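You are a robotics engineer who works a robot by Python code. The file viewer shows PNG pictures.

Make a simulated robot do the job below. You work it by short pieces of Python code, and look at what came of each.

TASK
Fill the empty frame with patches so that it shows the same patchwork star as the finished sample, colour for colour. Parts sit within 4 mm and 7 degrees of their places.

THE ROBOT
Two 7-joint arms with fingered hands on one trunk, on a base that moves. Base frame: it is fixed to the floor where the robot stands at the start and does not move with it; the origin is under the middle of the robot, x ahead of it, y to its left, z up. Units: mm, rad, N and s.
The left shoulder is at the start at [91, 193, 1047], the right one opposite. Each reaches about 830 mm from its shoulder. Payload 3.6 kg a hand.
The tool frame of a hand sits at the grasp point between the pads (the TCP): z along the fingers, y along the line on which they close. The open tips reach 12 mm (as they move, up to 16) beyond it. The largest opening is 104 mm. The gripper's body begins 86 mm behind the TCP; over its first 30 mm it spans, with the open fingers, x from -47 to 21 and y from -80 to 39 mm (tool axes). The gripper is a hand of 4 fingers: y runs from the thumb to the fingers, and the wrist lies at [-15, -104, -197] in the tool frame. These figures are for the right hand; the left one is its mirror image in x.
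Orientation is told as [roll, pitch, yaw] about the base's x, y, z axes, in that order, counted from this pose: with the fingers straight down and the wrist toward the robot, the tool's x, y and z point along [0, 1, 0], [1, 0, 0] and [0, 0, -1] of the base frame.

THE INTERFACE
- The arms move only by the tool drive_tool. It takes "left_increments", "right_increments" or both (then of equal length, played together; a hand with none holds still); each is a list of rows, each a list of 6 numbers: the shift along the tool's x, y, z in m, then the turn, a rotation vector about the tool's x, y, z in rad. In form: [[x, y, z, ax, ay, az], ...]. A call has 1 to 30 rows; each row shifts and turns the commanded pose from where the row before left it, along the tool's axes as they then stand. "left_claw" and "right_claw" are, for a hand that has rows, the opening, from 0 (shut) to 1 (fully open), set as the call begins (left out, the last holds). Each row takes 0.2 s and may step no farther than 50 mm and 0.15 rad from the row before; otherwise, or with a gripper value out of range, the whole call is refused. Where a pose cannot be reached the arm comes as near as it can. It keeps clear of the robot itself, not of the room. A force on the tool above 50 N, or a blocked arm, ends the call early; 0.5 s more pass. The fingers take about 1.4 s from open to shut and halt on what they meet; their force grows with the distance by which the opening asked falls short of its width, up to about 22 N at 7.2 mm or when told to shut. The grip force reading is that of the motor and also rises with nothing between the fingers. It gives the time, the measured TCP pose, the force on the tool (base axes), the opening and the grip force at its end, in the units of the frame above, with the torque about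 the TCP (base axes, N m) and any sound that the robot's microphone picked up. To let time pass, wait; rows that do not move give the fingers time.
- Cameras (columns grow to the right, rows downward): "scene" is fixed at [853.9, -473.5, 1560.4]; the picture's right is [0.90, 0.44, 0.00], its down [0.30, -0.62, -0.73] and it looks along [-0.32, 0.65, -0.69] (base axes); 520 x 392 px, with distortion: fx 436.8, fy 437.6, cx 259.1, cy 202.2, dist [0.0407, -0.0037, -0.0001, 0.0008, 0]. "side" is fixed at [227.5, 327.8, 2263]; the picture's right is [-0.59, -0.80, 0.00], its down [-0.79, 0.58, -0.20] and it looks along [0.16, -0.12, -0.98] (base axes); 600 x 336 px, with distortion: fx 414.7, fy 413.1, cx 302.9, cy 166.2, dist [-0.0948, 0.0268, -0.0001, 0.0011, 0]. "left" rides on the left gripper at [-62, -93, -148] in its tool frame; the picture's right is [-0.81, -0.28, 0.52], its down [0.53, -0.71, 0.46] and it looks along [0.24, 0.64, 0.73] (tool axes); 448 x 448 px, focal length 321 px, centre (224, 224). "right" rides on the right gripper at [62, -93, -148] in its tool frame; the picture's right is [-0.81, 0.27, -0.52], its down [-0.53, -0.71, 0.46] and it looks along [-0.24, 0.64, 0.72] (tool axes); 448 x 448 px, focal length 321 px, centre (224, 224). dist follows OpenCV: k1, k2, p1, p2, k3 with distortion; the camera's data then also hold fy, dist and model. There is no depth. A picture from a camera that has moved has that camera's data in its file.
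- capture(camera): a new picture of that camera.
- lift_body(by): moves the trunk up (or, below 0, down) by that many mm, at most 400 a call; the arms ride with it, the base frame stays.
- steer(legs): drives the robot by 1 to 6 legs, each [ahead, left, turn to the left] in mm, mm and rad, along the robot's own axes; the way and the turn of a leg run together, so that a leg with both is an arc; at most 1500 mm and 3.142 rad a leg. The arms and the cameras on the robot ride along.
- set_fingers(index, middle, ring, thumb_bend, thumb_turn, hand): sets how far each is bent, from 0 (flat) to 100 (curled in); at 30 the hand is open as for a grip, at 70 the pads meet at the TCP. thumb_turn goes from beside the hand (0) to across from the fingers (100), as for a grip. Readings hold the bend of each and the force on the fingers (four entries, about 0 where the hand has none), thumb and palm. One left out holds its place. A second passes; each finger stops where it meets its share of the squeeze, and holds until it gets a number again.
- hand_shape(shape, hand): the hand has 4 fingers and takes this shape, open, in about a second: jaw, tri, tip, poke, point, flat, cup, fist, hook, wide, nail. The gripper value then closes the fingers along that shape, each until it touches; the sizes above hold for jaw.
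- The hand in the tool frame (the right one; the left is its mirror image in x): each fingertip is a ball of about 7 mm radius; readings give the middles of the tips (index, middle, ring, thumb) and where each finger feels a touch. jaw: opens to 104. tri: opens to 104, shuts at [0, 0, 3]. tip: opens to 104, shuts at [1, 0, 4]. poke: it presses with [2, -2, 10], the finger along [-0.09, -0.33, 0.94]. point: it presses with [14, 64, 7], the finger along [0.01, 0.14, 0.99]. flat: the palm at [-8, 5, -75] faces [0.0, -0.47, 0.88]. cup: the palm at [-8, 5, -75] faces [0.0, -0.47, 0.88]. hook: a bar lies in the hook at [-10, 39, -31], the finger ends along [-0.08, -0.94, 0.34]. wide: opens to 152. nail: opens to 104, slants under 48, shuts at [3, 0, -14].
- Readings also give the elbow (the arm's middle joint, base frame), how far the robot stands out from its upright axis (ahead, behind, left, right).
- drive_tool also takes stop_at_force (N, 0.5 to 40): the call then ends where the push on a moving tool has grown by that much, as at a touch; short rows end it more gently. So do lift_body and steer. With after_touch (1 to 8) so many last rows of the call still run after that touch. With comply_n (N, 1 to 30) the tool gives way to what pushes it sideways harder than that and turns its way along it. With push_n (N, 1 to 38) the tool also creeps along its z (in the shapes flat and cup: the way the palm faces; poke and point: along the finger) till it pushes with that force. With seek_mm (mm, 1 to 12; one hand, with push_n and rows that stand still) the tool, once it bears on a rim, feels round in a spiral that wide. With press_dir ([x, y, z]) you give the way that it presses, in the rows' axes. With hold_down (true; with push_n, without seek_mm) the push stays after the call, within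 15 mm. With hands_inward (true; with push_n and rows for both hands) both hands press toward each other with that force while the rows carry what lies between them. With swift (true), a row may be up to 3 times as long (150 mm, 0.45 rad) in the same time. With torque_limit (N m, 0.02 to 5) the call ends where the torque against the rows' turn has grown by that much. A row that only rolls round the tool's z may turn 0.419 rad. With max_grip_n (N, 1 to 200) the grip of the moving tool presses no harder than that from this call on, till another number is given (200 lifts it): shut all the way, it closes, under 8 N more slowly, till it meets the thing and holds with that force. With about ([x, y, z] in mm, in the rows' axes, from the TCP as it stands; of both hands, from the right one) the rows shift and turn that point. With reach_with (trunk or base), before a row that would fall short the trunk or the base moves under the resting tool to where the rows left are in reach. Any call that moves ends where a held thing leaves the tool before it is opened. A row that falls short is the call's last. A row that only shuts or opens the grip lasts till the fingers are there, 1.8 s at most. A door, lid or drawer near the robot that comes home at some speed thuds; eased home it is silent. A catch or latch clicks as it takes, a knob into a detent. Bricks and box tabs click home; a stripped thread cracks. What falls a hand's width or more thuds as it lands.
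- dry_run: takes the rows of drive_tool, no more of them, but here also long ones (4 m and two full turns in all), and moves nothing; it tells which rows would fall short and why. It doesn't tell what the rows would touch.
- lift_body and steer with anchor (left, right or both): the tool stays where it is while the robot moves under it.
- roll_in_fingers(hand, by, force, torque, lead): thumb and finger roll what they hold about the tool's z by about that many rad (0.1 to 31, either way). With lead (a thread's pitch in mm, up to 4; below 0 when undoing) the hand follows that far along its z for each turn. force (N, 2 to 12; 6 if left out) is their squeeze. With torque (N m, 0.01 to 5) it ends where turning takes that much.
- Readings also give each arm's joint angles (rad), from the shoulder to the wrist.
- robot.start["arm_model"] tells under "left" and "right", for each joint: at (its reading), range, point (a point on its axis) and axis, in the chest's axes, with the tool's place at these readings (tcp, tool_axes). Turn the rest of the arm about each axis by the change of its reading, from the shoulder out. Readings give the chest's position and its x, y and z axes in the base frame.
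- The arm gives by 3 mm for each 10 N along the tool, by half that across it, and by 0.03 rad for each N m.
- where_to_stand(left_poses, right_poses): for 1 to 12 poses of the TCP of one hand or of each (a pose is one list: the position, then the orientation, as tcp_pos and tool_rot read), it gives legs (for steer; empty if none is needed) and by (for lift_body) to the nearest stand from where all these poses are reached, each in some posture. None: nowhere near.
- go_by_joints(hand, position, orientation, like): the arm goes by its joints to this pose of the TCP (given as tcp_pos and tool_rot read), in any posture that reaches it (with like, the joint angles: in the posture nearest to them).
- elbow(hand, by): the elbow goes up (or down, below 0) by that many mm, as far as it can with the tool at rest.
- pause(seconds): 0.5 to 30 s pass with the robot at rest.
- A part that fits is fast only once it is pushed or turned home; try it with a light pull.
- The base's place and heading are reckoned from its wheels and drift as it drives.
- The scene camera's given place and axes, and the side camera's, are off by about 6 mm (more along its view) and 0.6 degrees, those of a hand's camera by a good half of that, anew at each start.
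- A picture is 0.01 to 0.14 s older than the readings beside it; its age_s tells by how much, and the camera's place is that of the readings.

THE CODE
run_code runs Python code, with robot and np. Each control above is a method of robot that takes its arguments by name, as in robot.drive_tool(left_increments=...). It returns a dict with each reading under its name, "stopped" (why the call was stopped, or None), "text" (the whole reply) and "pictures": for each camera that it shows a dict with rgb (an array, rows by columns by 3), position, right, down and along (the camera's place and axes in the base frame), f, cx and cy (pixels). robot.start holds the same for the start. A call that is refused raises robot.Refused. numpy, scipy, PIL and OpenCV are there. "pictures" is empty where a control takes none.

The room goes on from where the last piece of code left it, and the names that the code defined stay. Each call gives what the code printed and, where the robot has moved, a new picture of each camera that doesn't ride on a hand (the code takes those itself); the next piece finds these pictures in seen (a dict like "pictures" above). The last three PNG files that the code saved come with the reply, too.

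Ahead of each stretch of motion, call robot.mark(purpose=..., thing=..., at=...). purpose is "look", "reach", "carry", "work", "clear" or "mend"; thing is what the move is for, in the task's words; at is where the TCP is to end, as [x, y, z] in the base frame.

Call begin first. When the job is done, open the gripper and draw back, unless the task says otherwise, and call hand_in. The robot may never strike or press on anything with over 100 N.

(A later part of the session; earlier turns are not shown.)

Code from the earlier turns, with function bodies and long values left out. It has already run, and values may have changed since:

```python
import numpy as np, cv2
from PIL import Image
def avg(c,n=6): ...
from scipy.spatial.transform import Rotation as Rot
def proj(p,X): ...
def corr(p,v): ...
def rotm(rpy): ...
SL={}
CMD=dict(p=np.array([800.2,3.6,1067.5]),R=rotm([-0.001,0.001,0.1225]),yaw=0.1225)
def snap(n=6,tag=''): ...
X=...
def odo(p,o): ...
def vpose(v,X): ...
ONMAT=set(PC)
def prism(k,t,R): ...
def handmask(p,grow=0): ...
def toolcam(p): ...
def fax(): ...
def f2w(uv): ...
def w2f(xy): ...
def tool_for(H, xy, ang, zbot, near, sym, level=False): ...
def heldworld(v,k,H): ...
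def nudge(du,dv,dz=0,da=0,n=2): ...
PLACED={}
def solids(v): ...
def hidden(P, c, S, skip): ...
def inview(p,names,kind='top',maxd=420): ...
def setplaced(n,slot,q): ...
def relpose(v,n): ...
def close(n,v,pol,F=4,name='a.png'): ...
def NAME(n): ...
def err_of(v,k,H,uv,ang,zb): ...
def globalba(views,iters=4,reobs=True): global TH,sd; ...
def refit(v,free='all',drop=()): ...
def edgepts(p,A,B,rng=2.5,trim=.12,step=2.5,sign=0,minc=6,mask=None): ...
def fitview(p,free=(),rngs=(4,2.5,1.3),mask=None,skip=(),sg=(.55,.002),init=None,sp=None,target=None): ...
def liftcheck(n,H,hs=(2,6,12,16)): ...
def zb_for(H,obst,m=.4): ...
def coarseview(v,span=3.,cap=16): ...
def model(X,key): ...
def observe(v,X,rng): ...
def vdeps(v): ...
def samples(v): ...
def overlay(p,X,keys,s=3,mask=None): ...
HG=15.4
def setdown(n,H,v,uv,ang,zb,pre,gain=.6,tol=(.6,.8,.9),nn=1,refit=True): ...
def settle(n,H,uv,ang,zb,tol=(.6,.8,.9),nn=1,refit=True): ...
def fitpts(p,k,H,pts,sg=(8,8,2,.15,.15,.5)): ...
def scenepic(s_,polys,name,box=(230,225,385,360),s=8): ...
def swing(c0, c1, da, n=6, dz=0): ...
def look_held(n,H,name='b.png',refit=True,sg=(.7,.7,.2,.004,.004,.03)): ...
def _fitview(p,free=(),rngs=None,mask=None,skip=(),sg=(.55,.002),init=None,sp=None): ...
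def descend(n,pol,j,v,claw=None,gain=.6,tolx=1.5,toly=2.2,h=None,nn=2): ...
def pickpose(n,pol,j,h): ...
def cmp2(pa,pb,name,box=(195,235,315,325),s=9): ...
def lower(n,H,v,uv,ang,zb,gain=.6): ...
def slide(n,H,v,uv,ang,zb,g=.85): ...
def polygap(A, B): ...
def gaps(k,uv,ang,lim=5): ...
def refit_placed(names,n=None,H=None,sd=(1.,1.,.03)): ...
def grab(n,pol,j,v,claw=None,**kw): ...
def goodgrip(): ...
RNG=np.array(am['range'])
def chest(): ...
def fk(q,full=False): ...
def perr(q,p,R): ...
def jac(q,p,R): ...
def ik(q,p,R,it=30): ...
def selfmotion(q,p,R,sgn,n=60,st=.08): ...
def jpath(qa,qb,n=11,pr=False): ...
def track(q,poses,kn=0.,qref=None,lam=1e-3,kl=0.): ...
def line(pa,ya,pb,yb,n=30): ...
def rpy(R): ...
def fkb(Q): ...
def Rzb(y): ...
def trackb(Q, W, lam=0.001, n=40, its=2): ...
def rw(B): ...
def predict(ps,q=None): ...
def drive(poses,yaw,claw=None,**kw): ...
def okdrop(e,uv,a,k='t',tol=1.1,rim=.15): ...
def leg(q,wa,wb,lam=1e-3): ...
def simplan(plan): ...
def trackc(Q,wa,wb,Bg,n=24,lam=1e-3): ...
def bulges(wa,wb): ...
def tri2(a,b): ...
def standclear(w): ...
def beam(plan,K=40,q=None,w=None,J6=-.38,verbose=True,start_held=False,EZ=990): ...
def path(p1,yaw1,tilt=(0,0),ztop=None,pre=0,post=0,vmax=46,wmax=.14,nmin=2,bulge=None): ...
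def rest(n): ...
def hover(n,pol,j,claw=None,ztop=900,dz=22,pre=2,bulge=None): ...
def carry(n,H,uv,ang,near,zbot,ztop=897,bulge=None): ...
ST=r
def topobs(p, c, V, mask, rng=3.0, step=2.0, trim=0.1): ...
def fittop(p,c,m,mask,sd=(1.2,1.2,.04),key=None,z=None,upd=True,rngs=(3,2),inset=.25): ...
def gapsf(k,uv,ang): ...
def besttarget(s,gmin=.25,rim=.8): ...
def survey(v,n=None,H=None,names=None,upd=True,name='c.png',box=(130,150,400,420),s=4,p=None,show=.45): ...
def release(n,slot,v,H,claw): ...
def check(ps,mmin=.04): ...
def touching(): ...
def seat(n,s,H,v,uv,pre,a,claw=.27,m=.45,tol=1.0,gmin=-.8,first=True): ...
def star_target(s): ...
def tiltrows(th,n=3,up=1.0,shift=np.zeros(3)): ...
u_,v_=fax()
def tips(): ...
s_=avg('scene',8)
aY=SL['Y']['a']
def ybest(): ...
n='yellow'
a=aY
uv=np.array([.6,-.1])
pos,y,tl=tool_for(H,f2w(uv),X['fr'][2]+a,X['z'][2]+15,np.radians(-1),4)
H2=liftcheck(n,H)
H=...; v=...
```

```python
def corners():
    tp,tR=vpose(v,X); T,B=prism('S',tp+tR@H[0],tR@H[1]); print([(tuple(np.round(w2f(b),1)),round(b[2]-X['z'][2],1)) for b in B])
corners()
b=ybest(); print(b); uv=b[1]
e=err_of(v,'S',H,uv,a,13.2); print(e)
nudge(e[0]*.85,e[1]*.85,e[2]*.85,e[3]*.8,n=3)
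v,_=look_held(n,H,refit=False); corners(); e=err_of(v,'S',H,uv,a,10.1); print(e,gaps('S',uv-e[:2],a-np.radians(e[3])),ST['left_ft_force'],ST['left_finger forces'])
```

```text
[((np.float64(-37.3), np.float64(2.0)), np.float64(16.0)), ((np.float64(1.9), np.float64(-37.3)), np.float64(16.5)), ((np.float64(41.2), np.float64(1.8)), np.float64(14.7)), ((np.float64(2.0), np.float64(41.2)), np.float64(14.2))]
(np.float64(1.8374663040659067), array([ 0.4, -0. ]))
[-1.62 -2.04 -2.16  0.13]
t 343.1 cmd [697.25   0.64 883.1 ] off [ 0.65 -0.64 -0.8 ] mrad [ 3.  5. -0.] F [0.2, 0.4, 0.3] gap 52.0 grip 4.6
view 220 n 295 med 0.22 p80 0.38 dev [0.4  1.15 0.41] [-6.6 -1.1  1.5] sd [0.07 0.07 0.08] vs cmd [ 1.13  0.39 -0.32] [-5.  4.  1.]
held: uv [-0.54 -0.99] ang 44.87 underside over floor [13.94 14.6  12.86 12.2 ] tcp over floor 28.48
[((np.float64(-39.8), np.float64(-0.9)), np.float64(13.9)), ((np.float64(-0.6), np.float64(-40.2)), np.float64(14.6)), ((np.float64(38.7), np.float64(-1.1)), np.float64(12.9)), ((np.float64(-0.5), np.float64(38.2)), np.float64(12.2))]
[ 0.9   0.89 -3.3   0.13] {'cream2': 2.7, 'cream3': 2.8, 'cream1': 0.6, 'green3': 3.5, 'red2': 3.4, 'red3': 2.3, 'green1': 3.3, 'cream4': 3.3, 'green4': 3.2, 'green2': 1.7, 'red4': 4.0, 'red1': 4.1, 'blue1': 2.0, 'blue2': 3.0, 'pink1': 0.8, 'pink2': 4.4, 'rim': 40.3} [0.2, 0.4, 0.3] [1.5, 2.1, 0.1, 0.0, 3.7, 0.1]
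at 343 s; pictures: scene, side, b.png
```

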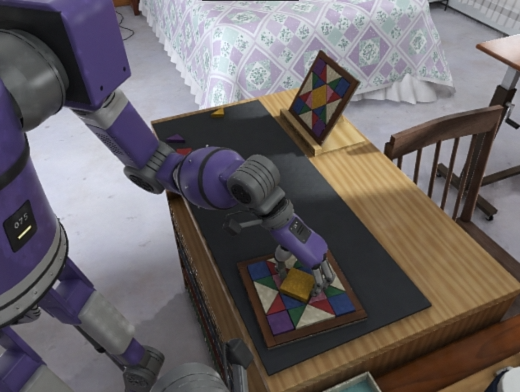

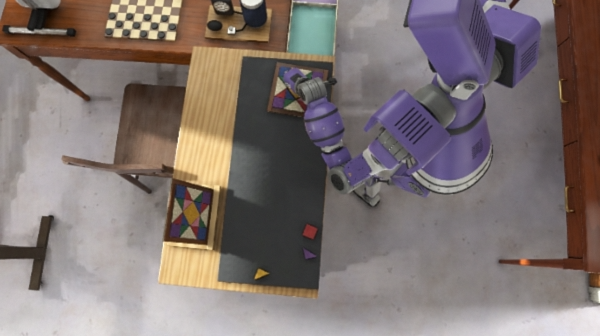

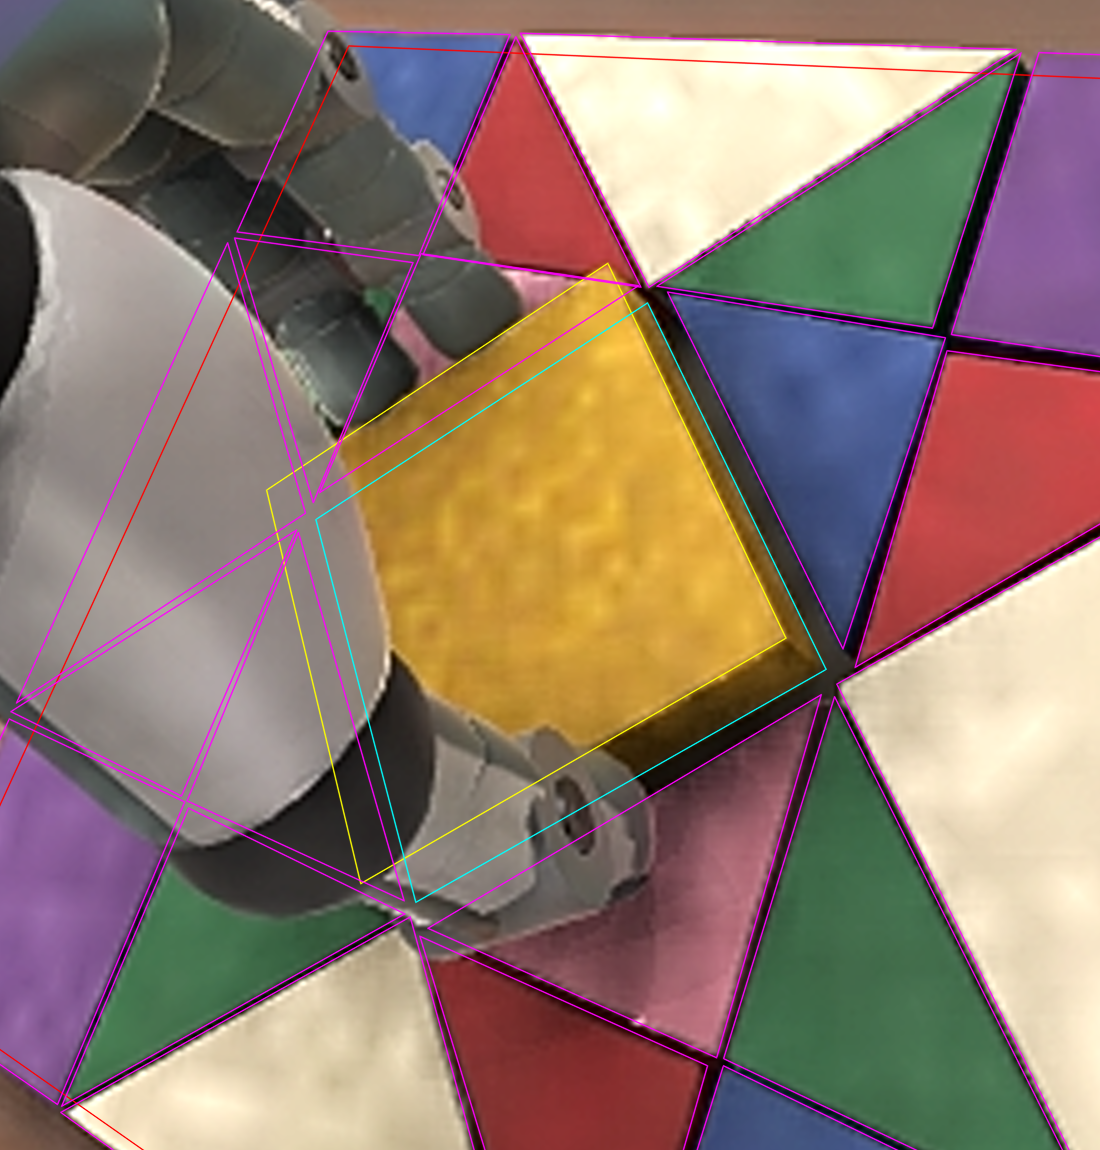

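```python
uv=np.array([.7,.4]); e=err_of(v,'S',H,uv,a,10.15); print(e)
p0=CMD['p'].copy(); d=np.r_[(e[0]*u_+e[1]*v_)*.8,0]
drive([(p0+d*f+[0,0,e[2]*.9*g],CMD['R']) for f,g in [(.7,.2),(1,.55),(1,.85),(1,1)]],CMD['yaw'])
v,_=look_held(n,H,refit=False); corners(); e=err_of(v,'S',H,uv,a,10.15); print(e,gaps('S',uv-e[:2],a-np.radians(e[3])),ST['left_ft_force'],ST['left_finger forces'],ST.get('left_touch'))
```

```text
[ 1.2   1.29 -3.25  0.13]
t 344.2 cmd [698.66   0.68 880.17] off [-0.56 -0.78 -2.17] mrad [ 3.  5. -0.] F [0.2, 0.5, 0.5] gap 52.0 grip 4.0
view 221 n 287 med 0.19 p80 0.36 dev [0.57 1.26 1.04] [-5.   0.4  1.4] sd [0.06 0.07 0.08] vs cmd [ 1.09  0.43 -0.19] [-3.  5.  1.]
held: uv [0.33 0.05] ang 44.87 underside over floor [11.22 11.79 10.    9.43] tcp over floor 25.68
[((np.float64(-38.9), np.float64(0.2)), np.float64(11.2)), ((np.float64(0.2), np.float64(-39.2)), np.float64(11.8)), ((np.float64(39.6), np.float64(-0.1)), np.float64(10.0)), ((np.float64(0.4), np.float64(39.3)), np.float64(9.4))]
[ 0.32  0.25 -0.46  0.13] {'cream2': 1.8, 'cream3': 2.6, 'cream1': 1.9, 'green3': 2.1, 'red2': 4.4, 'red3': 2.6, 'green1': 3.2, 'cream4': 2.0, 'green4': 2.4, 'green2': 3.0, 'red4': 3.8, 'red1': 2.7, 'blue1': 2.1, 'blue2': 2.9, 'pink1': 2.1, 'pink2': 3.0, 'rim': 40.8} [0.2, 0.5, 0.5] [1.5, 2.2, 0.1, 0.0, 3.6, 0.0] [[-9.2, 27.3, 4.2], [9.0, 27.5, 3.6], None, [0.2, -27.7, 4.0]]
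at 344 s; pictures: scene, side, b.png
```

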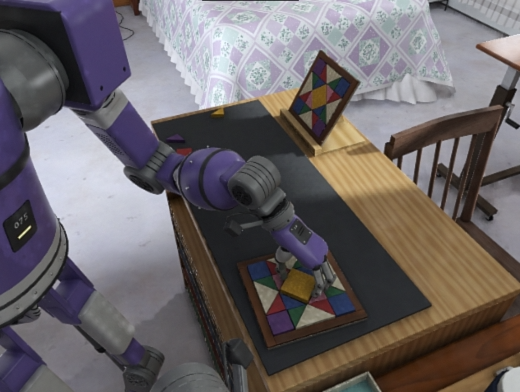

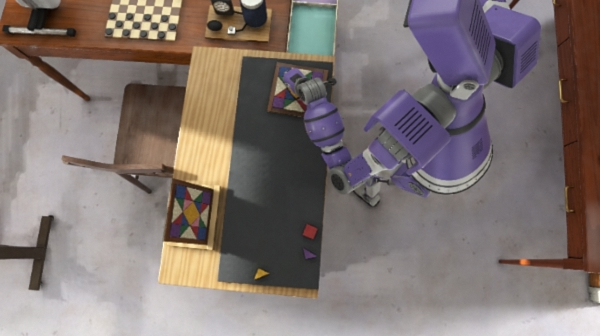

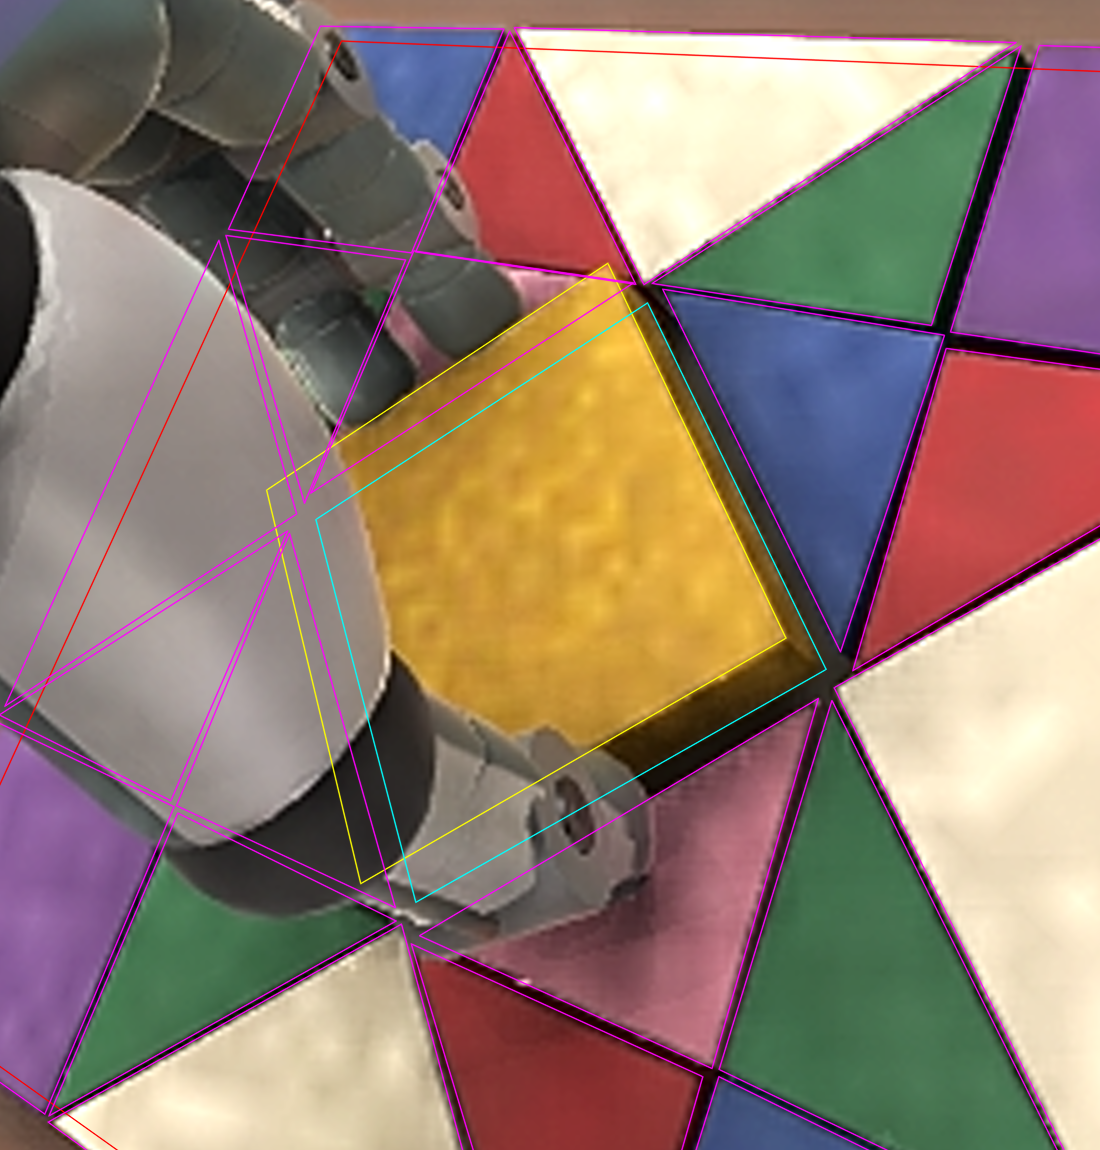

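```python
v=release(n,'Y',v,H,.60); survey(v,show=0); print(ST['left_ft_force'],ST['text'][-300:])
```

```text
t 345.4 cmd [698.66   0.68 880.17] off [-0.66 -0.58 -2.07] mrad [ 3.  5. -0.] F [0.2, -0.1, 1.2] gap 63.1 grip 0.0
view 222 n 352 med 0.21 p80 0.42 dev [0.54 1.29 1.05] [-5.5 -1.3  0.9] sd [0.06 0.06 0.08] vs cmd [ 0.95  0.63 -0.08] [-4.  3.  0.]
[0.0, 0.1, 0.1, 0.0, 0.1, 0.0]
purple2  sBR  [ 60.68 -60.29] moved [-0.06  0.02] off [ 0.68 -0.29] ang 0.0 sd [0.08 0.08] [37 33  3 29] inset 0.07 med 0.13
purple1  sTL  [-60.78  60.69] moved [-0.11  0.18] off [-0.78  0.69] ang 0.3 sd [0.12 0.11] [27  0 27 20] inset 0.32 med 0.06
blueS1   sBL  [-60.97 -60.17] moved [-0.13  0.12] off [-0.97 -0.17] ang -0.1 sd [0.1  0.07] [ 0  8 44 33] inset 0.17 med 0.06
blueS2   sTR  [60.5  60.84] moved [0.07 0.24] off [0.5  0.84] ang 0.2 sd [0.21 0.37] [ 0 11 15  0] inset 0.26 med 0.06
cream3   cL   [-67.74   1.26] moved [-0.15  0.12] off [-1.08  1.26] ang -0.2 sd [0.1  0.09] [36 48 43] inset 0.41 med 0.06
cream1   cB   [ -1.43 -66.11] moved [-0.16  0.06] off [-1.43  0.56] ang -0.2 sd [0.07 0.07] [62 85 54] inset 0.11 med 0.07
red2     rL   [-55.35 -26.82] moved [-0.17  0.11] off [-2.02 -0.15] ang 1.6 sd [0.08 0.07] [18 44 33] inset 0.58 med 0.12
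red3     rB   [ 26.62 -53.93] moved [-0.13  0.05] off [-0.05 -0.59] ang 1.0 sd [0.06 0.1 ] [33 53 37] inset 0.30 med 0.06
green1   gL   [-54.44  27.56] moved [-0.05  0.11] off [-1.11  0.89] ang -0.1 sd [0.16 0.47] [25 36  0] inset 0.24 med 0.03
cream4   cR   [67.49  0.76] moved [-0.02 -0.07] off [0.82 0.76] ang -0.0 sd [0.13 0.11] [44 50 28] inset 0.16 med 0.10
green4   gR   [ 54.44 -25.78] moved [-0.14  0.05] off [1.11 0.88] ang -0.4 sd [0.11 0.12] [29 43 28] inset 0.29 med 0.16
green2   gB   [-28.19 -53.29] moved [-0.18  0.07] off [-1.53  0.04] ang 0.2 sd [0.09 0.06] [43 62 38] inset 0.49 med 0.12
red1     rR   [54.79 27.74] moved [0.51 0.24] off [1.46 1.07] ang -0.1 sd [0.21 0.09] [11 28 12] inset 0.45 med 0.06
blue1    bBR  [ 28.27 -27.44] moved [-0.01 -0.01] off [ 1.6  -0.77] ang -1.0 sd [0.11 0.08] [28 40 33] inset 0.40 med 0.12
pink1    pBL  [-28.77 -26.84] moved [-0.14  0.06] off [-2.1  -0.18] ang 1.7 sd [0.1  0.09] [38 20 16] inset 0.22 med 0.09
pink2    pTR  [28.64 28.13] moved [-0.3  0.2] off [1.97 1.47] ang -0.0 sd [0.14 0.31] [ 2 30 10] inset 0.09 med 0.14
yellow   Y    [0.47 1.77] moved [0.09 1.62] off [0.47 1.77] ang -0.6 sd [0.09 0.12] [23 41 35  0] inset 0.21 med 0.07
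[0.2, -0.1, 1.2] turn about the tool's z of: [3.665, -1.92]
trunk travel left (down, up): [-494.0, 42.0]
robot x, y, heading: [290.3, -235.1, 0.12]
stands out: [615.0, 260.0, 367.0, 487.0]
chest position: [309.0, -232.6, 1277.2]
chest axes: [[0.9523, 0.117, -0.2819], [-0.1219, 0.9925, 0.0], [0.2798, 0.0344, 0.9594]]
at 345 s; pictures: scene, side, c.png
```

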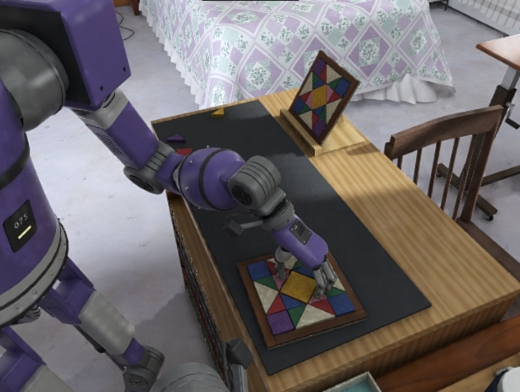

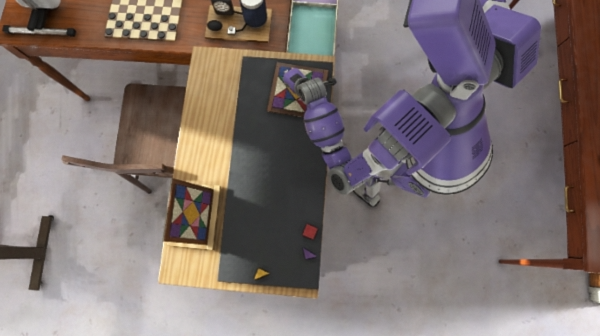

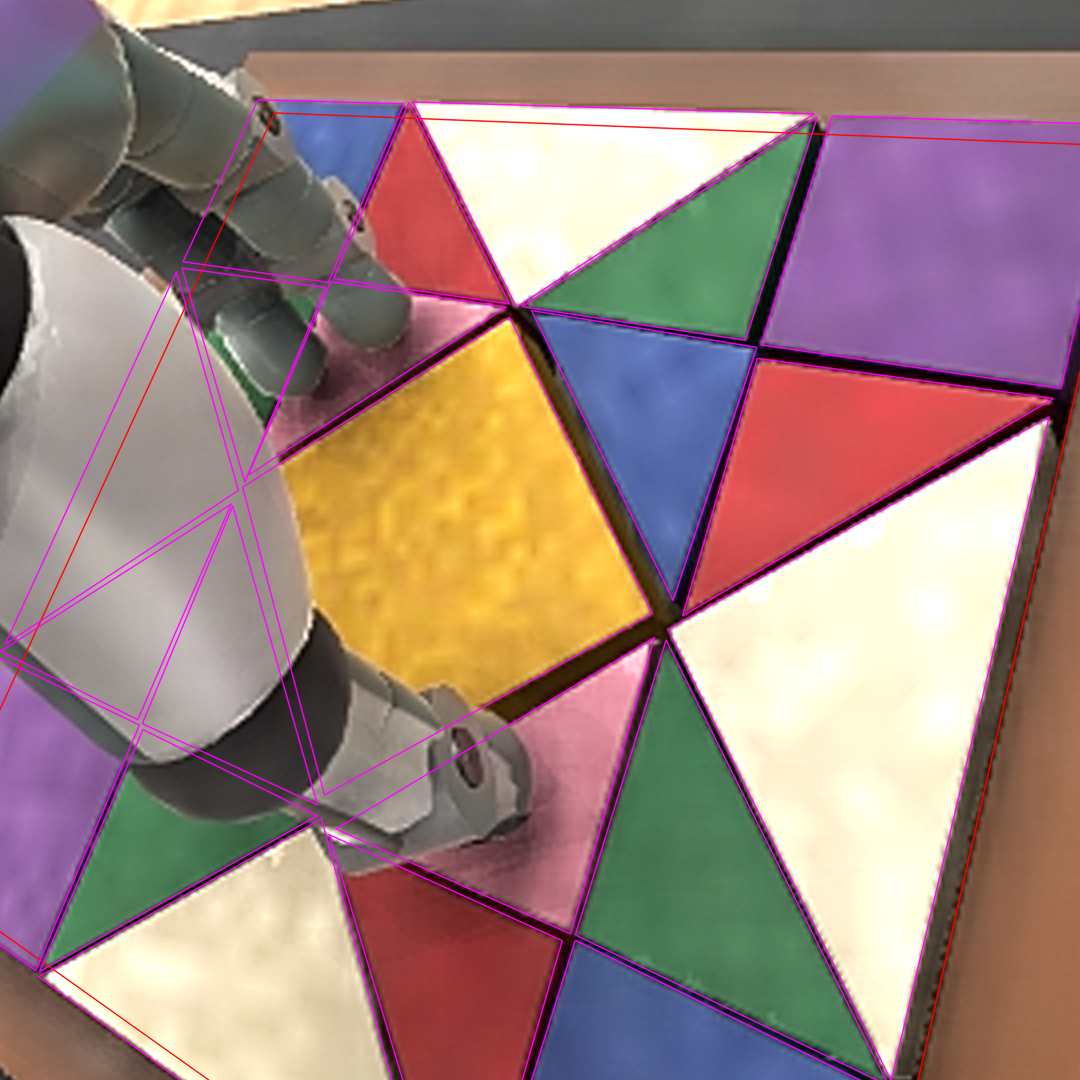

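```python
p=snap(2,'end'); tc=toolcam(p); hm=handmask(p); print(hm.shape,hm.dtype,hm.mean())
G_=np.array([np.r_[f2w(np.array([a_,b_]))[:2],X['z'][2]+11] for a_ in np.linspace(-96,96,9) for b_ in np.linspace(-96,96,9)])
res=[]
for x in range(540,701,20):
    for yy in range(40,221,20):
        for z in (960,990,1020):
            for yw in (0,10,20):
                R=rotm([0,0,np.radians(yw)]); U=proj(tc,(G_-[x,yy,z])@R)
                ins=(U>4).all(1)&(U<443).all(1); I=np.clip(U.astype(int),0,447); vis=ins&~hm[I[:,1],I[:,0]].astype(bool)
                res.append((vis.mean(),-np.linalg.norm(np.array([x,yy,z])-CMD['p']),x,yy,z,yw))
res.sort(reverse=True); print(res[:8])
```

```text
(448, 448) bool 0.2236278300382653
[(np.float64(1.0), np.float64(-181.3445589116675), 600, 60, 1020, 0), (np.float64(0.9876543209876543), np.float64(-193.01565657059848), 580, 60, 1020, 0), (np.float64(0.9876543209876543), np.float64(-200.03210115169998), 580, 80, 1020, 0), (np.float64(0.9876543209876543), np.float64(-205.9714502446667), 560, 60, 1020, 0), (np.float64(0.9876543209876543), np.float64(-212.5606645776116), 560, 80, 1020, 0), (np.float64(0.9876543209876543), np.float64(-233.8996121629375), 540, 100, 1020, 0), (np.float64(0.9753086419753086), np.float64(-165.40512870697376), 620, 40, 1020, 0), (np.float64(0.9753086419753086), np.float64(-175.86372916858818), 600, 40, 1020, 10)]
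at 345 s; pictures: none, as the robot has not moved
```

```python
pe=np.array([590.,65,1020]); p0=CMD['p'].copy(); y0=CMD['yaw']; R0_=CMD['R'].copy(); S_=Rot.from_matrix(rotm([0,0,0])@R0_.T).as_rotvec()
fl=[0,0,.06,.2,.42,.66,.86,.96,1]; fz=[.04,.14,.3,.49,.67,.82,.93,.98,1]
ps=[(np.r_[p0[:2]+(pe-p0)[:2]*f,p0[2]+(pe-p0)[2]*g],Rot.from_rotvec(S_*f).as_matrix()@R0_) for f,g in zip(fl,fz)]
check(ps)
robot.mark(purpose='clear',thing='finished patchwork star',at=[float(a) for a in pe])
drive(ps,0.,claw=1.0)
p=snap(8,'final'); v=fitview(p,skip=tuple(ONMAT),sg=(.9,.004)); survey(v,show=0,p=p,box=(150,120,430,380),s=4)
Image.fromarray(cv2.resize(np.clip(p['rgb'],0,255).astype(np.uint8),None,fx=2.4,fy=2.4,interpolation=cv2.INTER_CUBIC)).save('a.png')
s_=avg('scene',8); scenepic(s_,[],'b.png',(215,225,385,360),7)
```

```text
Traceback (most recent call last):
  File "code208", line 4, in <module>
    check(ps)
    ~~~~~^^^^
  File "code163", line 5, in check
    if not t.startswith('every row is in reach'): raise RuntimeError(t)
                                                  ^^^^^^^^^^^^^^^^^^^^^
RuntimeError: left hand would fall short: row 7, 8 (row 7: joint 4 at its end (1 is at the shoulder); short by 15.0 mm and 0.0 rad; the last pose is in reach with the trunk moved by -250.0 mm; with reach_with the robot looks for a place from which the rows are in reach)
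left fingertips at the last pose, as now bent (base frame): [[628.0, 55.0, 1016.0], [629.0, 73.0, 1016.0], [583.0, 89.0, 1077.0], [551.0, 65.0, 1017.0]]
at 345 s; pictures: scene, side
```

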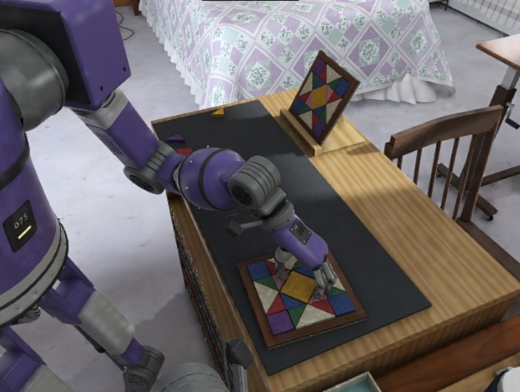

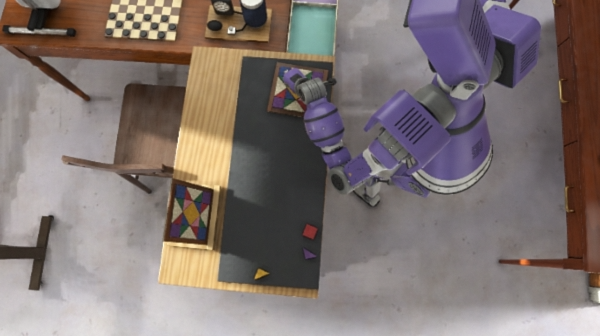

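```python
def retreat(pe,yw):
    pe=np.array(pe,float); p0=CMD['p'].copy(); R0_=CMD['R'].copy(); S_=Rot.from_matrix(rotm([0,0,np.radians(yw)])@R0_.T).as_rotvec()
    return [(np.r_[p0[:2]+(pe-p0)[:2]*f,p0[2]+(pe-p0)[2]*g],Rot.from_rotvec(S_*f).as_matrix()@R0_) for f,g in zip(fl,fz)]
out=[]
for r in res:
    if r[0]<.8: break
    ps=retreat(r[2:5],r[5]); o=predict(ps); m=np.minimum(o-RNG[:,0],RNG[:,1]-o).min()
    if m>.12: out.append((round(r[0],2),r[2:],round(m,2)))
    if len(out)>11: break
print(out)
```

```text
[(np.float64(0.9), (640, 60, 960, 0), np.float64(0.15)), (np.float64(0.89), (660, 40, 990, 0), np.float64(0.14)), (np.float64(0.89), (620, 80, 960, 0), np.float64(0.12)), (np.float64(0.85), (660, 40, 990, 10), np.float64(0.12)), (np.float64(0.84), (660, 40, 960, 10), np.float64(0.16)), (np.float64(0.84), (660, 40, 960, 0), np.float64(0.18)), (np.float64(0.84), (640, 80, 960, 0), np.float64(0.18)), (np.float64(0.84), (640, 80, 990, 0), np.float64(0.14)), (np.float64(0.83), (660, 60, 960, 0), np.float64(0.21)), (np.float64(0.83), (620, 100, 960, 0), np.float64(0.16)), (np.float64(0.83), (660, 60, 1020, 0), np.float64(0.14)), (np.float64(0.83), (620, 100, 990, 0), np.float64(0.12))]
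at 345 s; pictures: none, as the robot has not moved
```

```python
pe=[640.,72.,985.]; ps=retreat(pe,0); check(ps)
robot.mark(purpose='clear',thing='finished patchwork star',at=pe)
drive(ps,0.,claw=1.0)
p=snap(8,'final'); v=fitview(p,skip=tuple(ONMAT),sg=(.9,.004)); survey(v,show=0,p=p,box=(150,120,430,380),s=4)
Image.fromarray(cv2.resize(np.clip(p['rgb'],0,255).astype(np.uint8),None,fx=2.4,fy=2.4,interpolation=cv2.INTER_CUBIC)).save('a.png')
s_=avg('scene',8); scenepic(s_,[],'b.png',(215,225,385,360),7)
```

```text
predicted [ 0.27  0.54  0.16  2.38  0.6  -1.67  0.19] margin 0.13 max j6 -1.38 max step 0.04
t 347.6 cmd [640.  72. 985.] off [ 0.6 -2.1 -0.4] mrad [ 2. -7. -2.] F [-0.1, 0.9, 0.1] gap 96.8 grip 0.0
view 223 n 197 med 0.14 p80 0.31 dev [ 0.16  1.23 -0.37] [-3.9 -0.5 -0.3] sd [0.25 0.4  0.44] vs cmd [ 0.91 -0.8  -0.5 ] [-3. -6. -2.]
purple2  sBR  [ 60.57 -60.22] moved [-0.11  0.07] off [ 0.57 -0.22] ang -0.1 sd [0.14 0.17] [26  0  5 19] inset 0.18 med 0.07
purple1  sTL  [-60.74  60.66] moved [ 0.04 -0.02] off [-0.74  0.66] ang -0.2 sd [0.13 0.13] [20 16 18 17] inset 0.23 med 0.11
blueS1   sBL  [-60.84 -60.06] moved [0.13 0.12] off [-0.84 -0.06] ang -0.1 sd [0.08 0.08] [30 27 29 24] inset 0.11 med 0.08
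blueS2   sTR  [60.62 60.39] moved [ 0.12 -0.45] off [0.62 0.39] ang 0.3 sd [0.15 0.15] [16 16 16 15] inset 0.29 med 0.07
cream2   cT   [ 0.26 67.49] moved [0.32 0.03] off [0.26 0.82] ang 0.4 sd [0.18 0.17] [20 33 25] inset 0.06 med 0.04
cream3   cL   [-67.61   1.1 ] moved [ 0.13 -0.16] off [-0.95  1.1 ] ang -0.1 sd [0.14 0.13] [30 45 33] inset 0.03 med 0.07
cream1   cB   [ -1.33 -66.08] moved [0.1  0.03] off [-1.33  0.59] ang -0.3 sd [0.11 0.12] [35 38 37] inset 0.13 med 0.04
green3   gT   [27.66 53.32] moved [ 0.46 -0.73] off [ 1.   -0.02] ang 0.4 sd [0.23 0.13] [16 20 17] inset 0.08 med 0.09
red2     rL   [-55.04 -26.84] moved [ 0.31 -0.02] off [-1.7  -0.17] ang 1.1 sd [0.14 0.09] [23 33 24] inset 0.36 med 0.06
red3     rB   [ 26.8  -53.97] moved [ 0.19 -0.04] off [ 0.14 -0.64] ang 0.6 sd [0.1  0.16] [20 35 25] inset 0.25 med 0.05
green1   gL   [-54.39  27.74] moved [0.05 0.18] off [-1.06  1.08] ang -0.5 sd [0.12 0.18] [20 28 19] inset 0.39 med 0.07
cream4   cR   [67.54  0.47] moved [ 0.06 -0.3 ] off [0.88 0.47] ang -0.0 sd [0.17 0.15] [30 40 21] inset 0.10 med 0.08
green4   gR   [ 55.01 -25.71] moved [0.57 0.08] off [1.68 0.96] ang -0.2 sd [0.12 0.17] [18 30 19] inset -0.14 med 0.07
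green2   gB   [-27.97 -53.18] moved [0.22 0.11] off [-1.3   0.15] ang 0.2 sd [0.14 0.1 ] [28 35 22] inset 0.37 med 0.12
red4     rT   [-27.74  54.82] moved [ 0.09 -0.  ] off [-1.07  1.49] ang -0.4 sd [0.13 0.2 ] [17 25 16] inset 0.39 med 0.06
red1     rR   [54.63 27.11] moved [-0.17 -0.63] off [1.29 0.44] ang 0.4 sd [0.26 0.15] [18 21 16] inset 0.27 med 0.20
blue1    bBR  [ 28.22 -27.52] moved [-0.05 -0.08] off [ 1.55 -0.85] ang -0.9 sd [0.16 0.1 ] [22 26 20] inset 0.24 med 0.09
blue2    bTL  [-27.99  28.38] moved [0.02 0.03] off [-1.32  1.71] ang 0.4 sd [0.18 0.11] [19 25 18] inset 0.23 med 0.06
pink1    pBL  [-28.39 -26.83] moved [0.38 0.02] off [-1.72 -0.16] ang 1.3 sd [0.1  0.15] [22 31 23] inset 0.15 med 0.04
pink2    pTR  [28.97 27.84] moved [ 0.33 -0.29] off [2.3  1.18] ang -0.3 sd [0.13 0.21] [16 26 17] inset 0.19 med 0.05
yellow   Y    [0.55 1.6 ] moved [ 0.08 -0.17] off [0.55 1.6 ] ang -0.6 sd [0.12 0.1 ] [33 27 29 25] inset 0.03 med 0.05
at 352 s; pictures: scene, side, c.png, a.png, b.png
```

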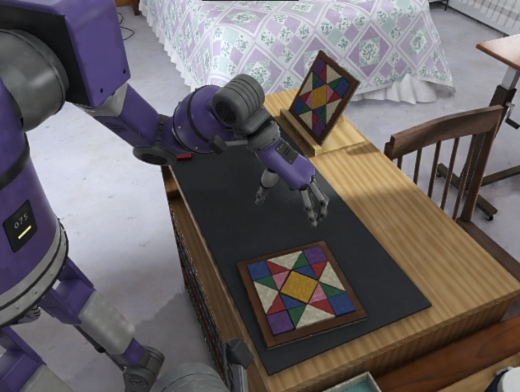

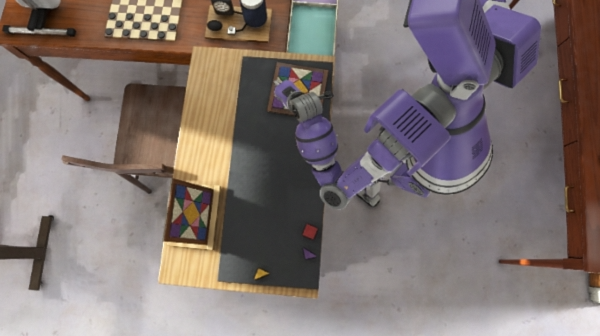

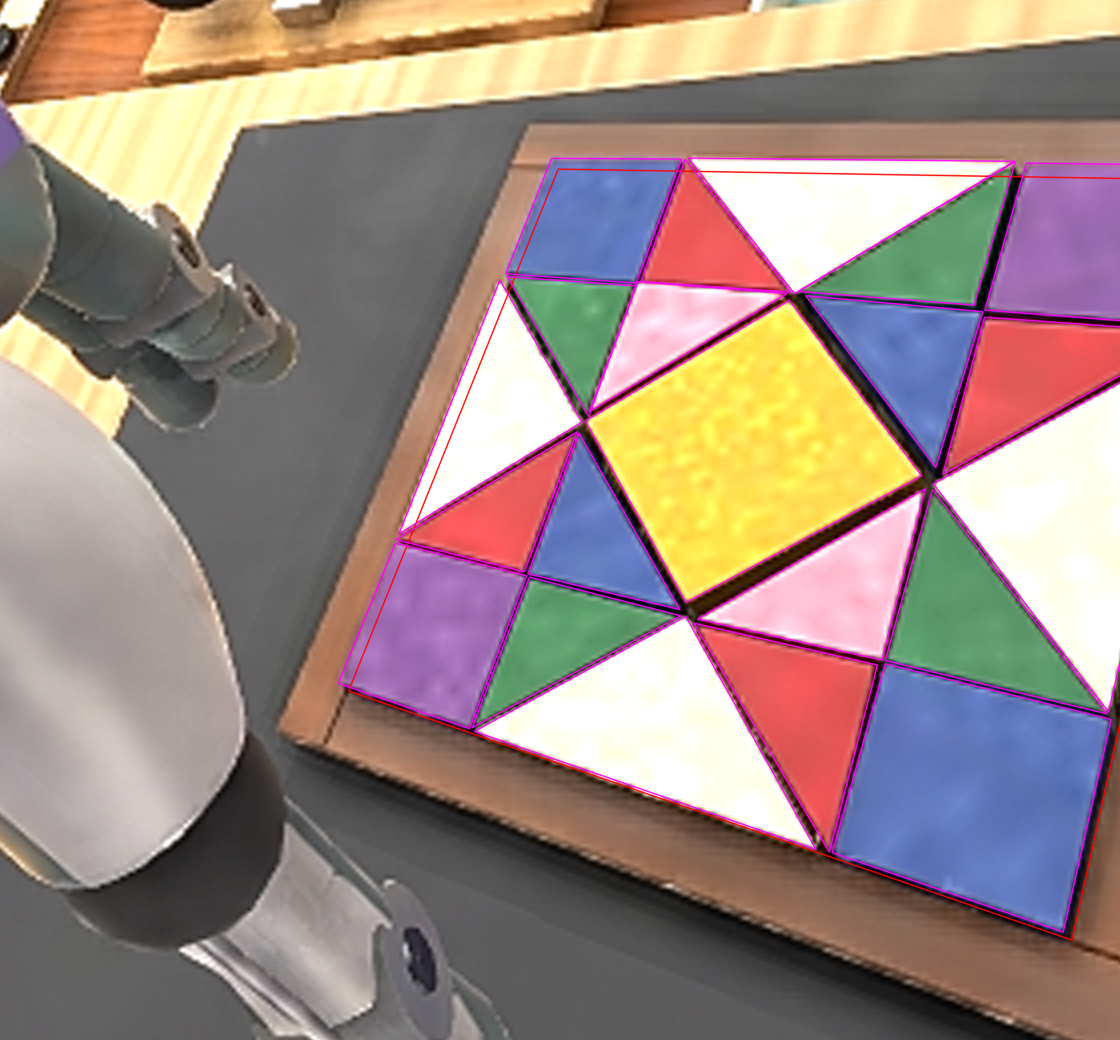

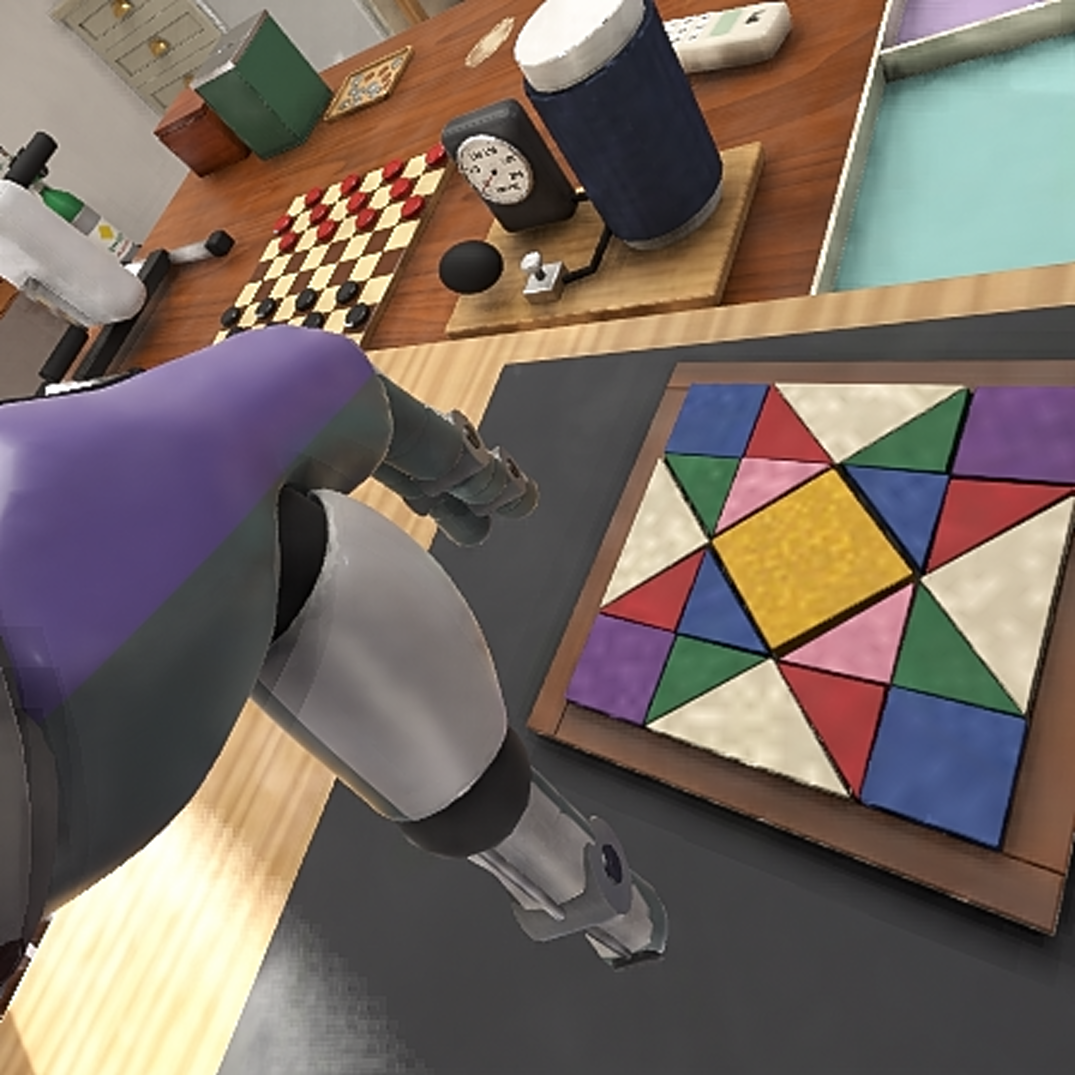

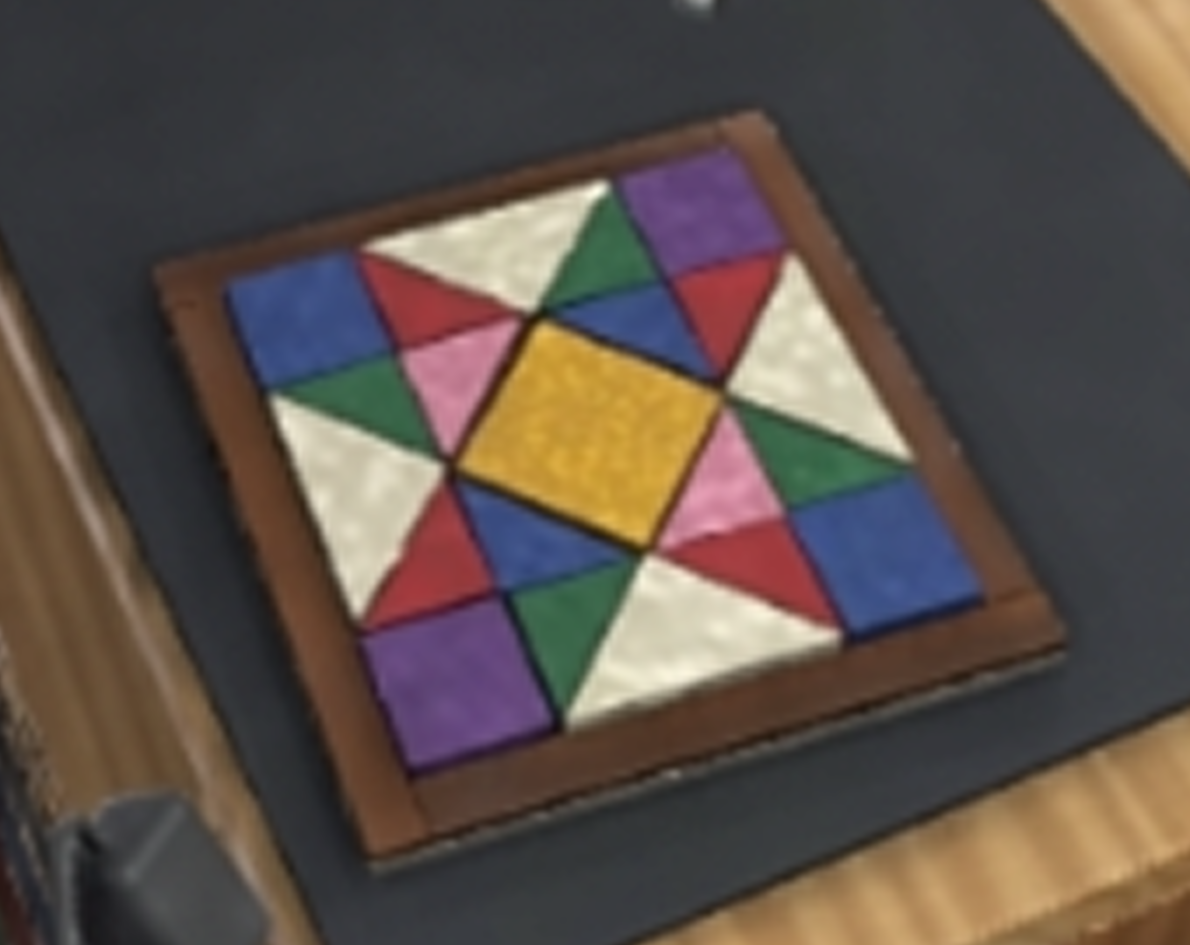

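```python
s_=avg('scene',8); im=np.clip(s_['rgb']*1.4,0,255).astype(np.uint8)
c=odo(corr(s_,X['scene']),X['odo']); N=480
dst=np.float32([[0,0],[N,0],[N,N],[0,N]])
Q_=np.array([np.r_[f2w(np.array(q))[:2],X['z'][2]+11] for q in [(-96,96),(96,96),(96,-96),(-96,-96)]])
A_=cv2.warpPerspective(im,cv2.getPerspectiveTransform(np.float32(proj(c,Q_)),dst),(N,N),flags=cv2.INTER_CUBIC)
src=np.float32([[321,50],[360,80],[322,148],[288,112]])
B_=cv2.warpPerspective(im,cv2.getPerspectiveTransform(src,dst),(N,N),flags=cv2.INTER_CUBIC)
Image.fromarray(np.hstack([A_,B_])).save('a.png')
st=robot.start['pictures']; sd=avg('side',4)
Image.fromarray(np.hstack([st['scene']['rgb'],np.clip(s_['rgb'],0,255).astype(np.uint8)])).resize((1560,588)).save('b.png')
Image.fromarray(np.vstack([st['side']['rgb'],np.clip(sd['rgb'],0,255).astype(np.uint8)])).resize((960,1075)).save('c.png')
print(max((round(float(np.linalg.norm(w2f(X['q_'+m])-SL[PLACED[m]]['uv'])),1),m) for m in PLACED),len(PLACED))
```

```text
(2.6, 'pink2') 21
at 356 s; pictures: a.png, b.png, c.png
```

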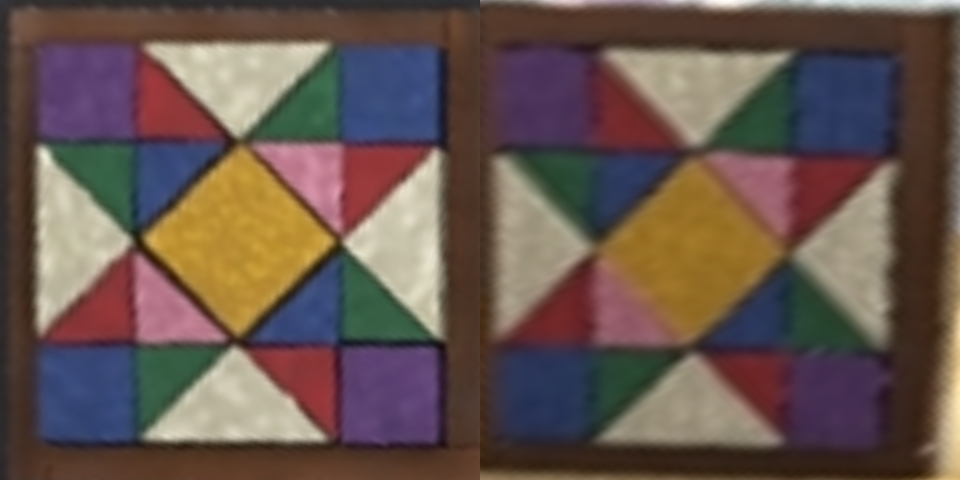

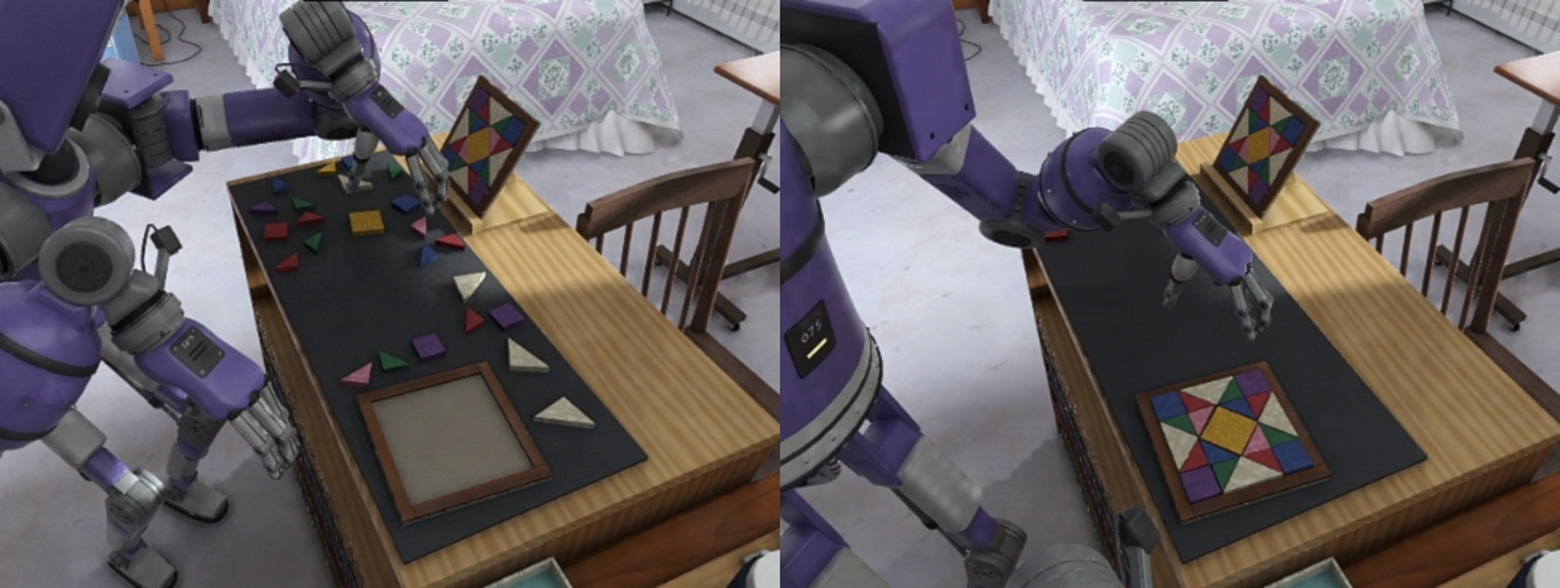

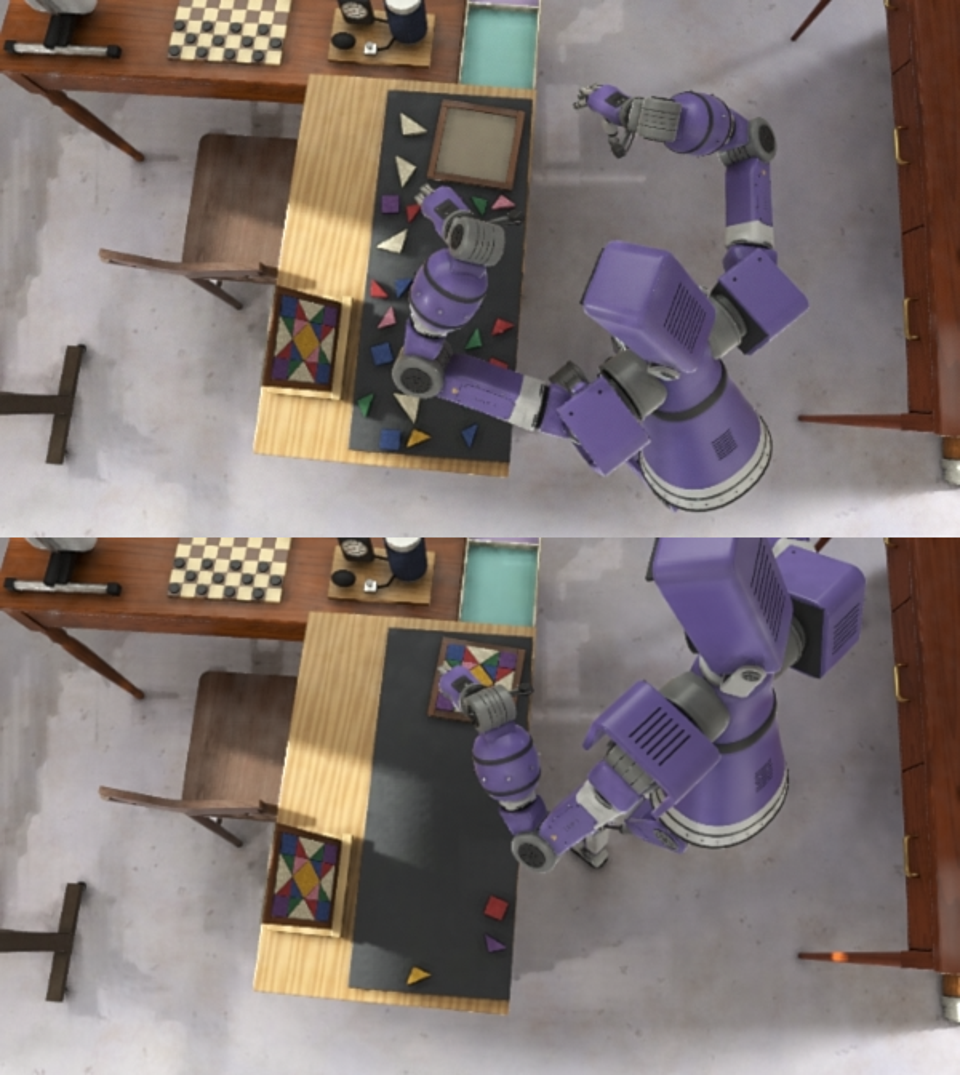

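Request:
hand_in()

```text
Handed in.
```

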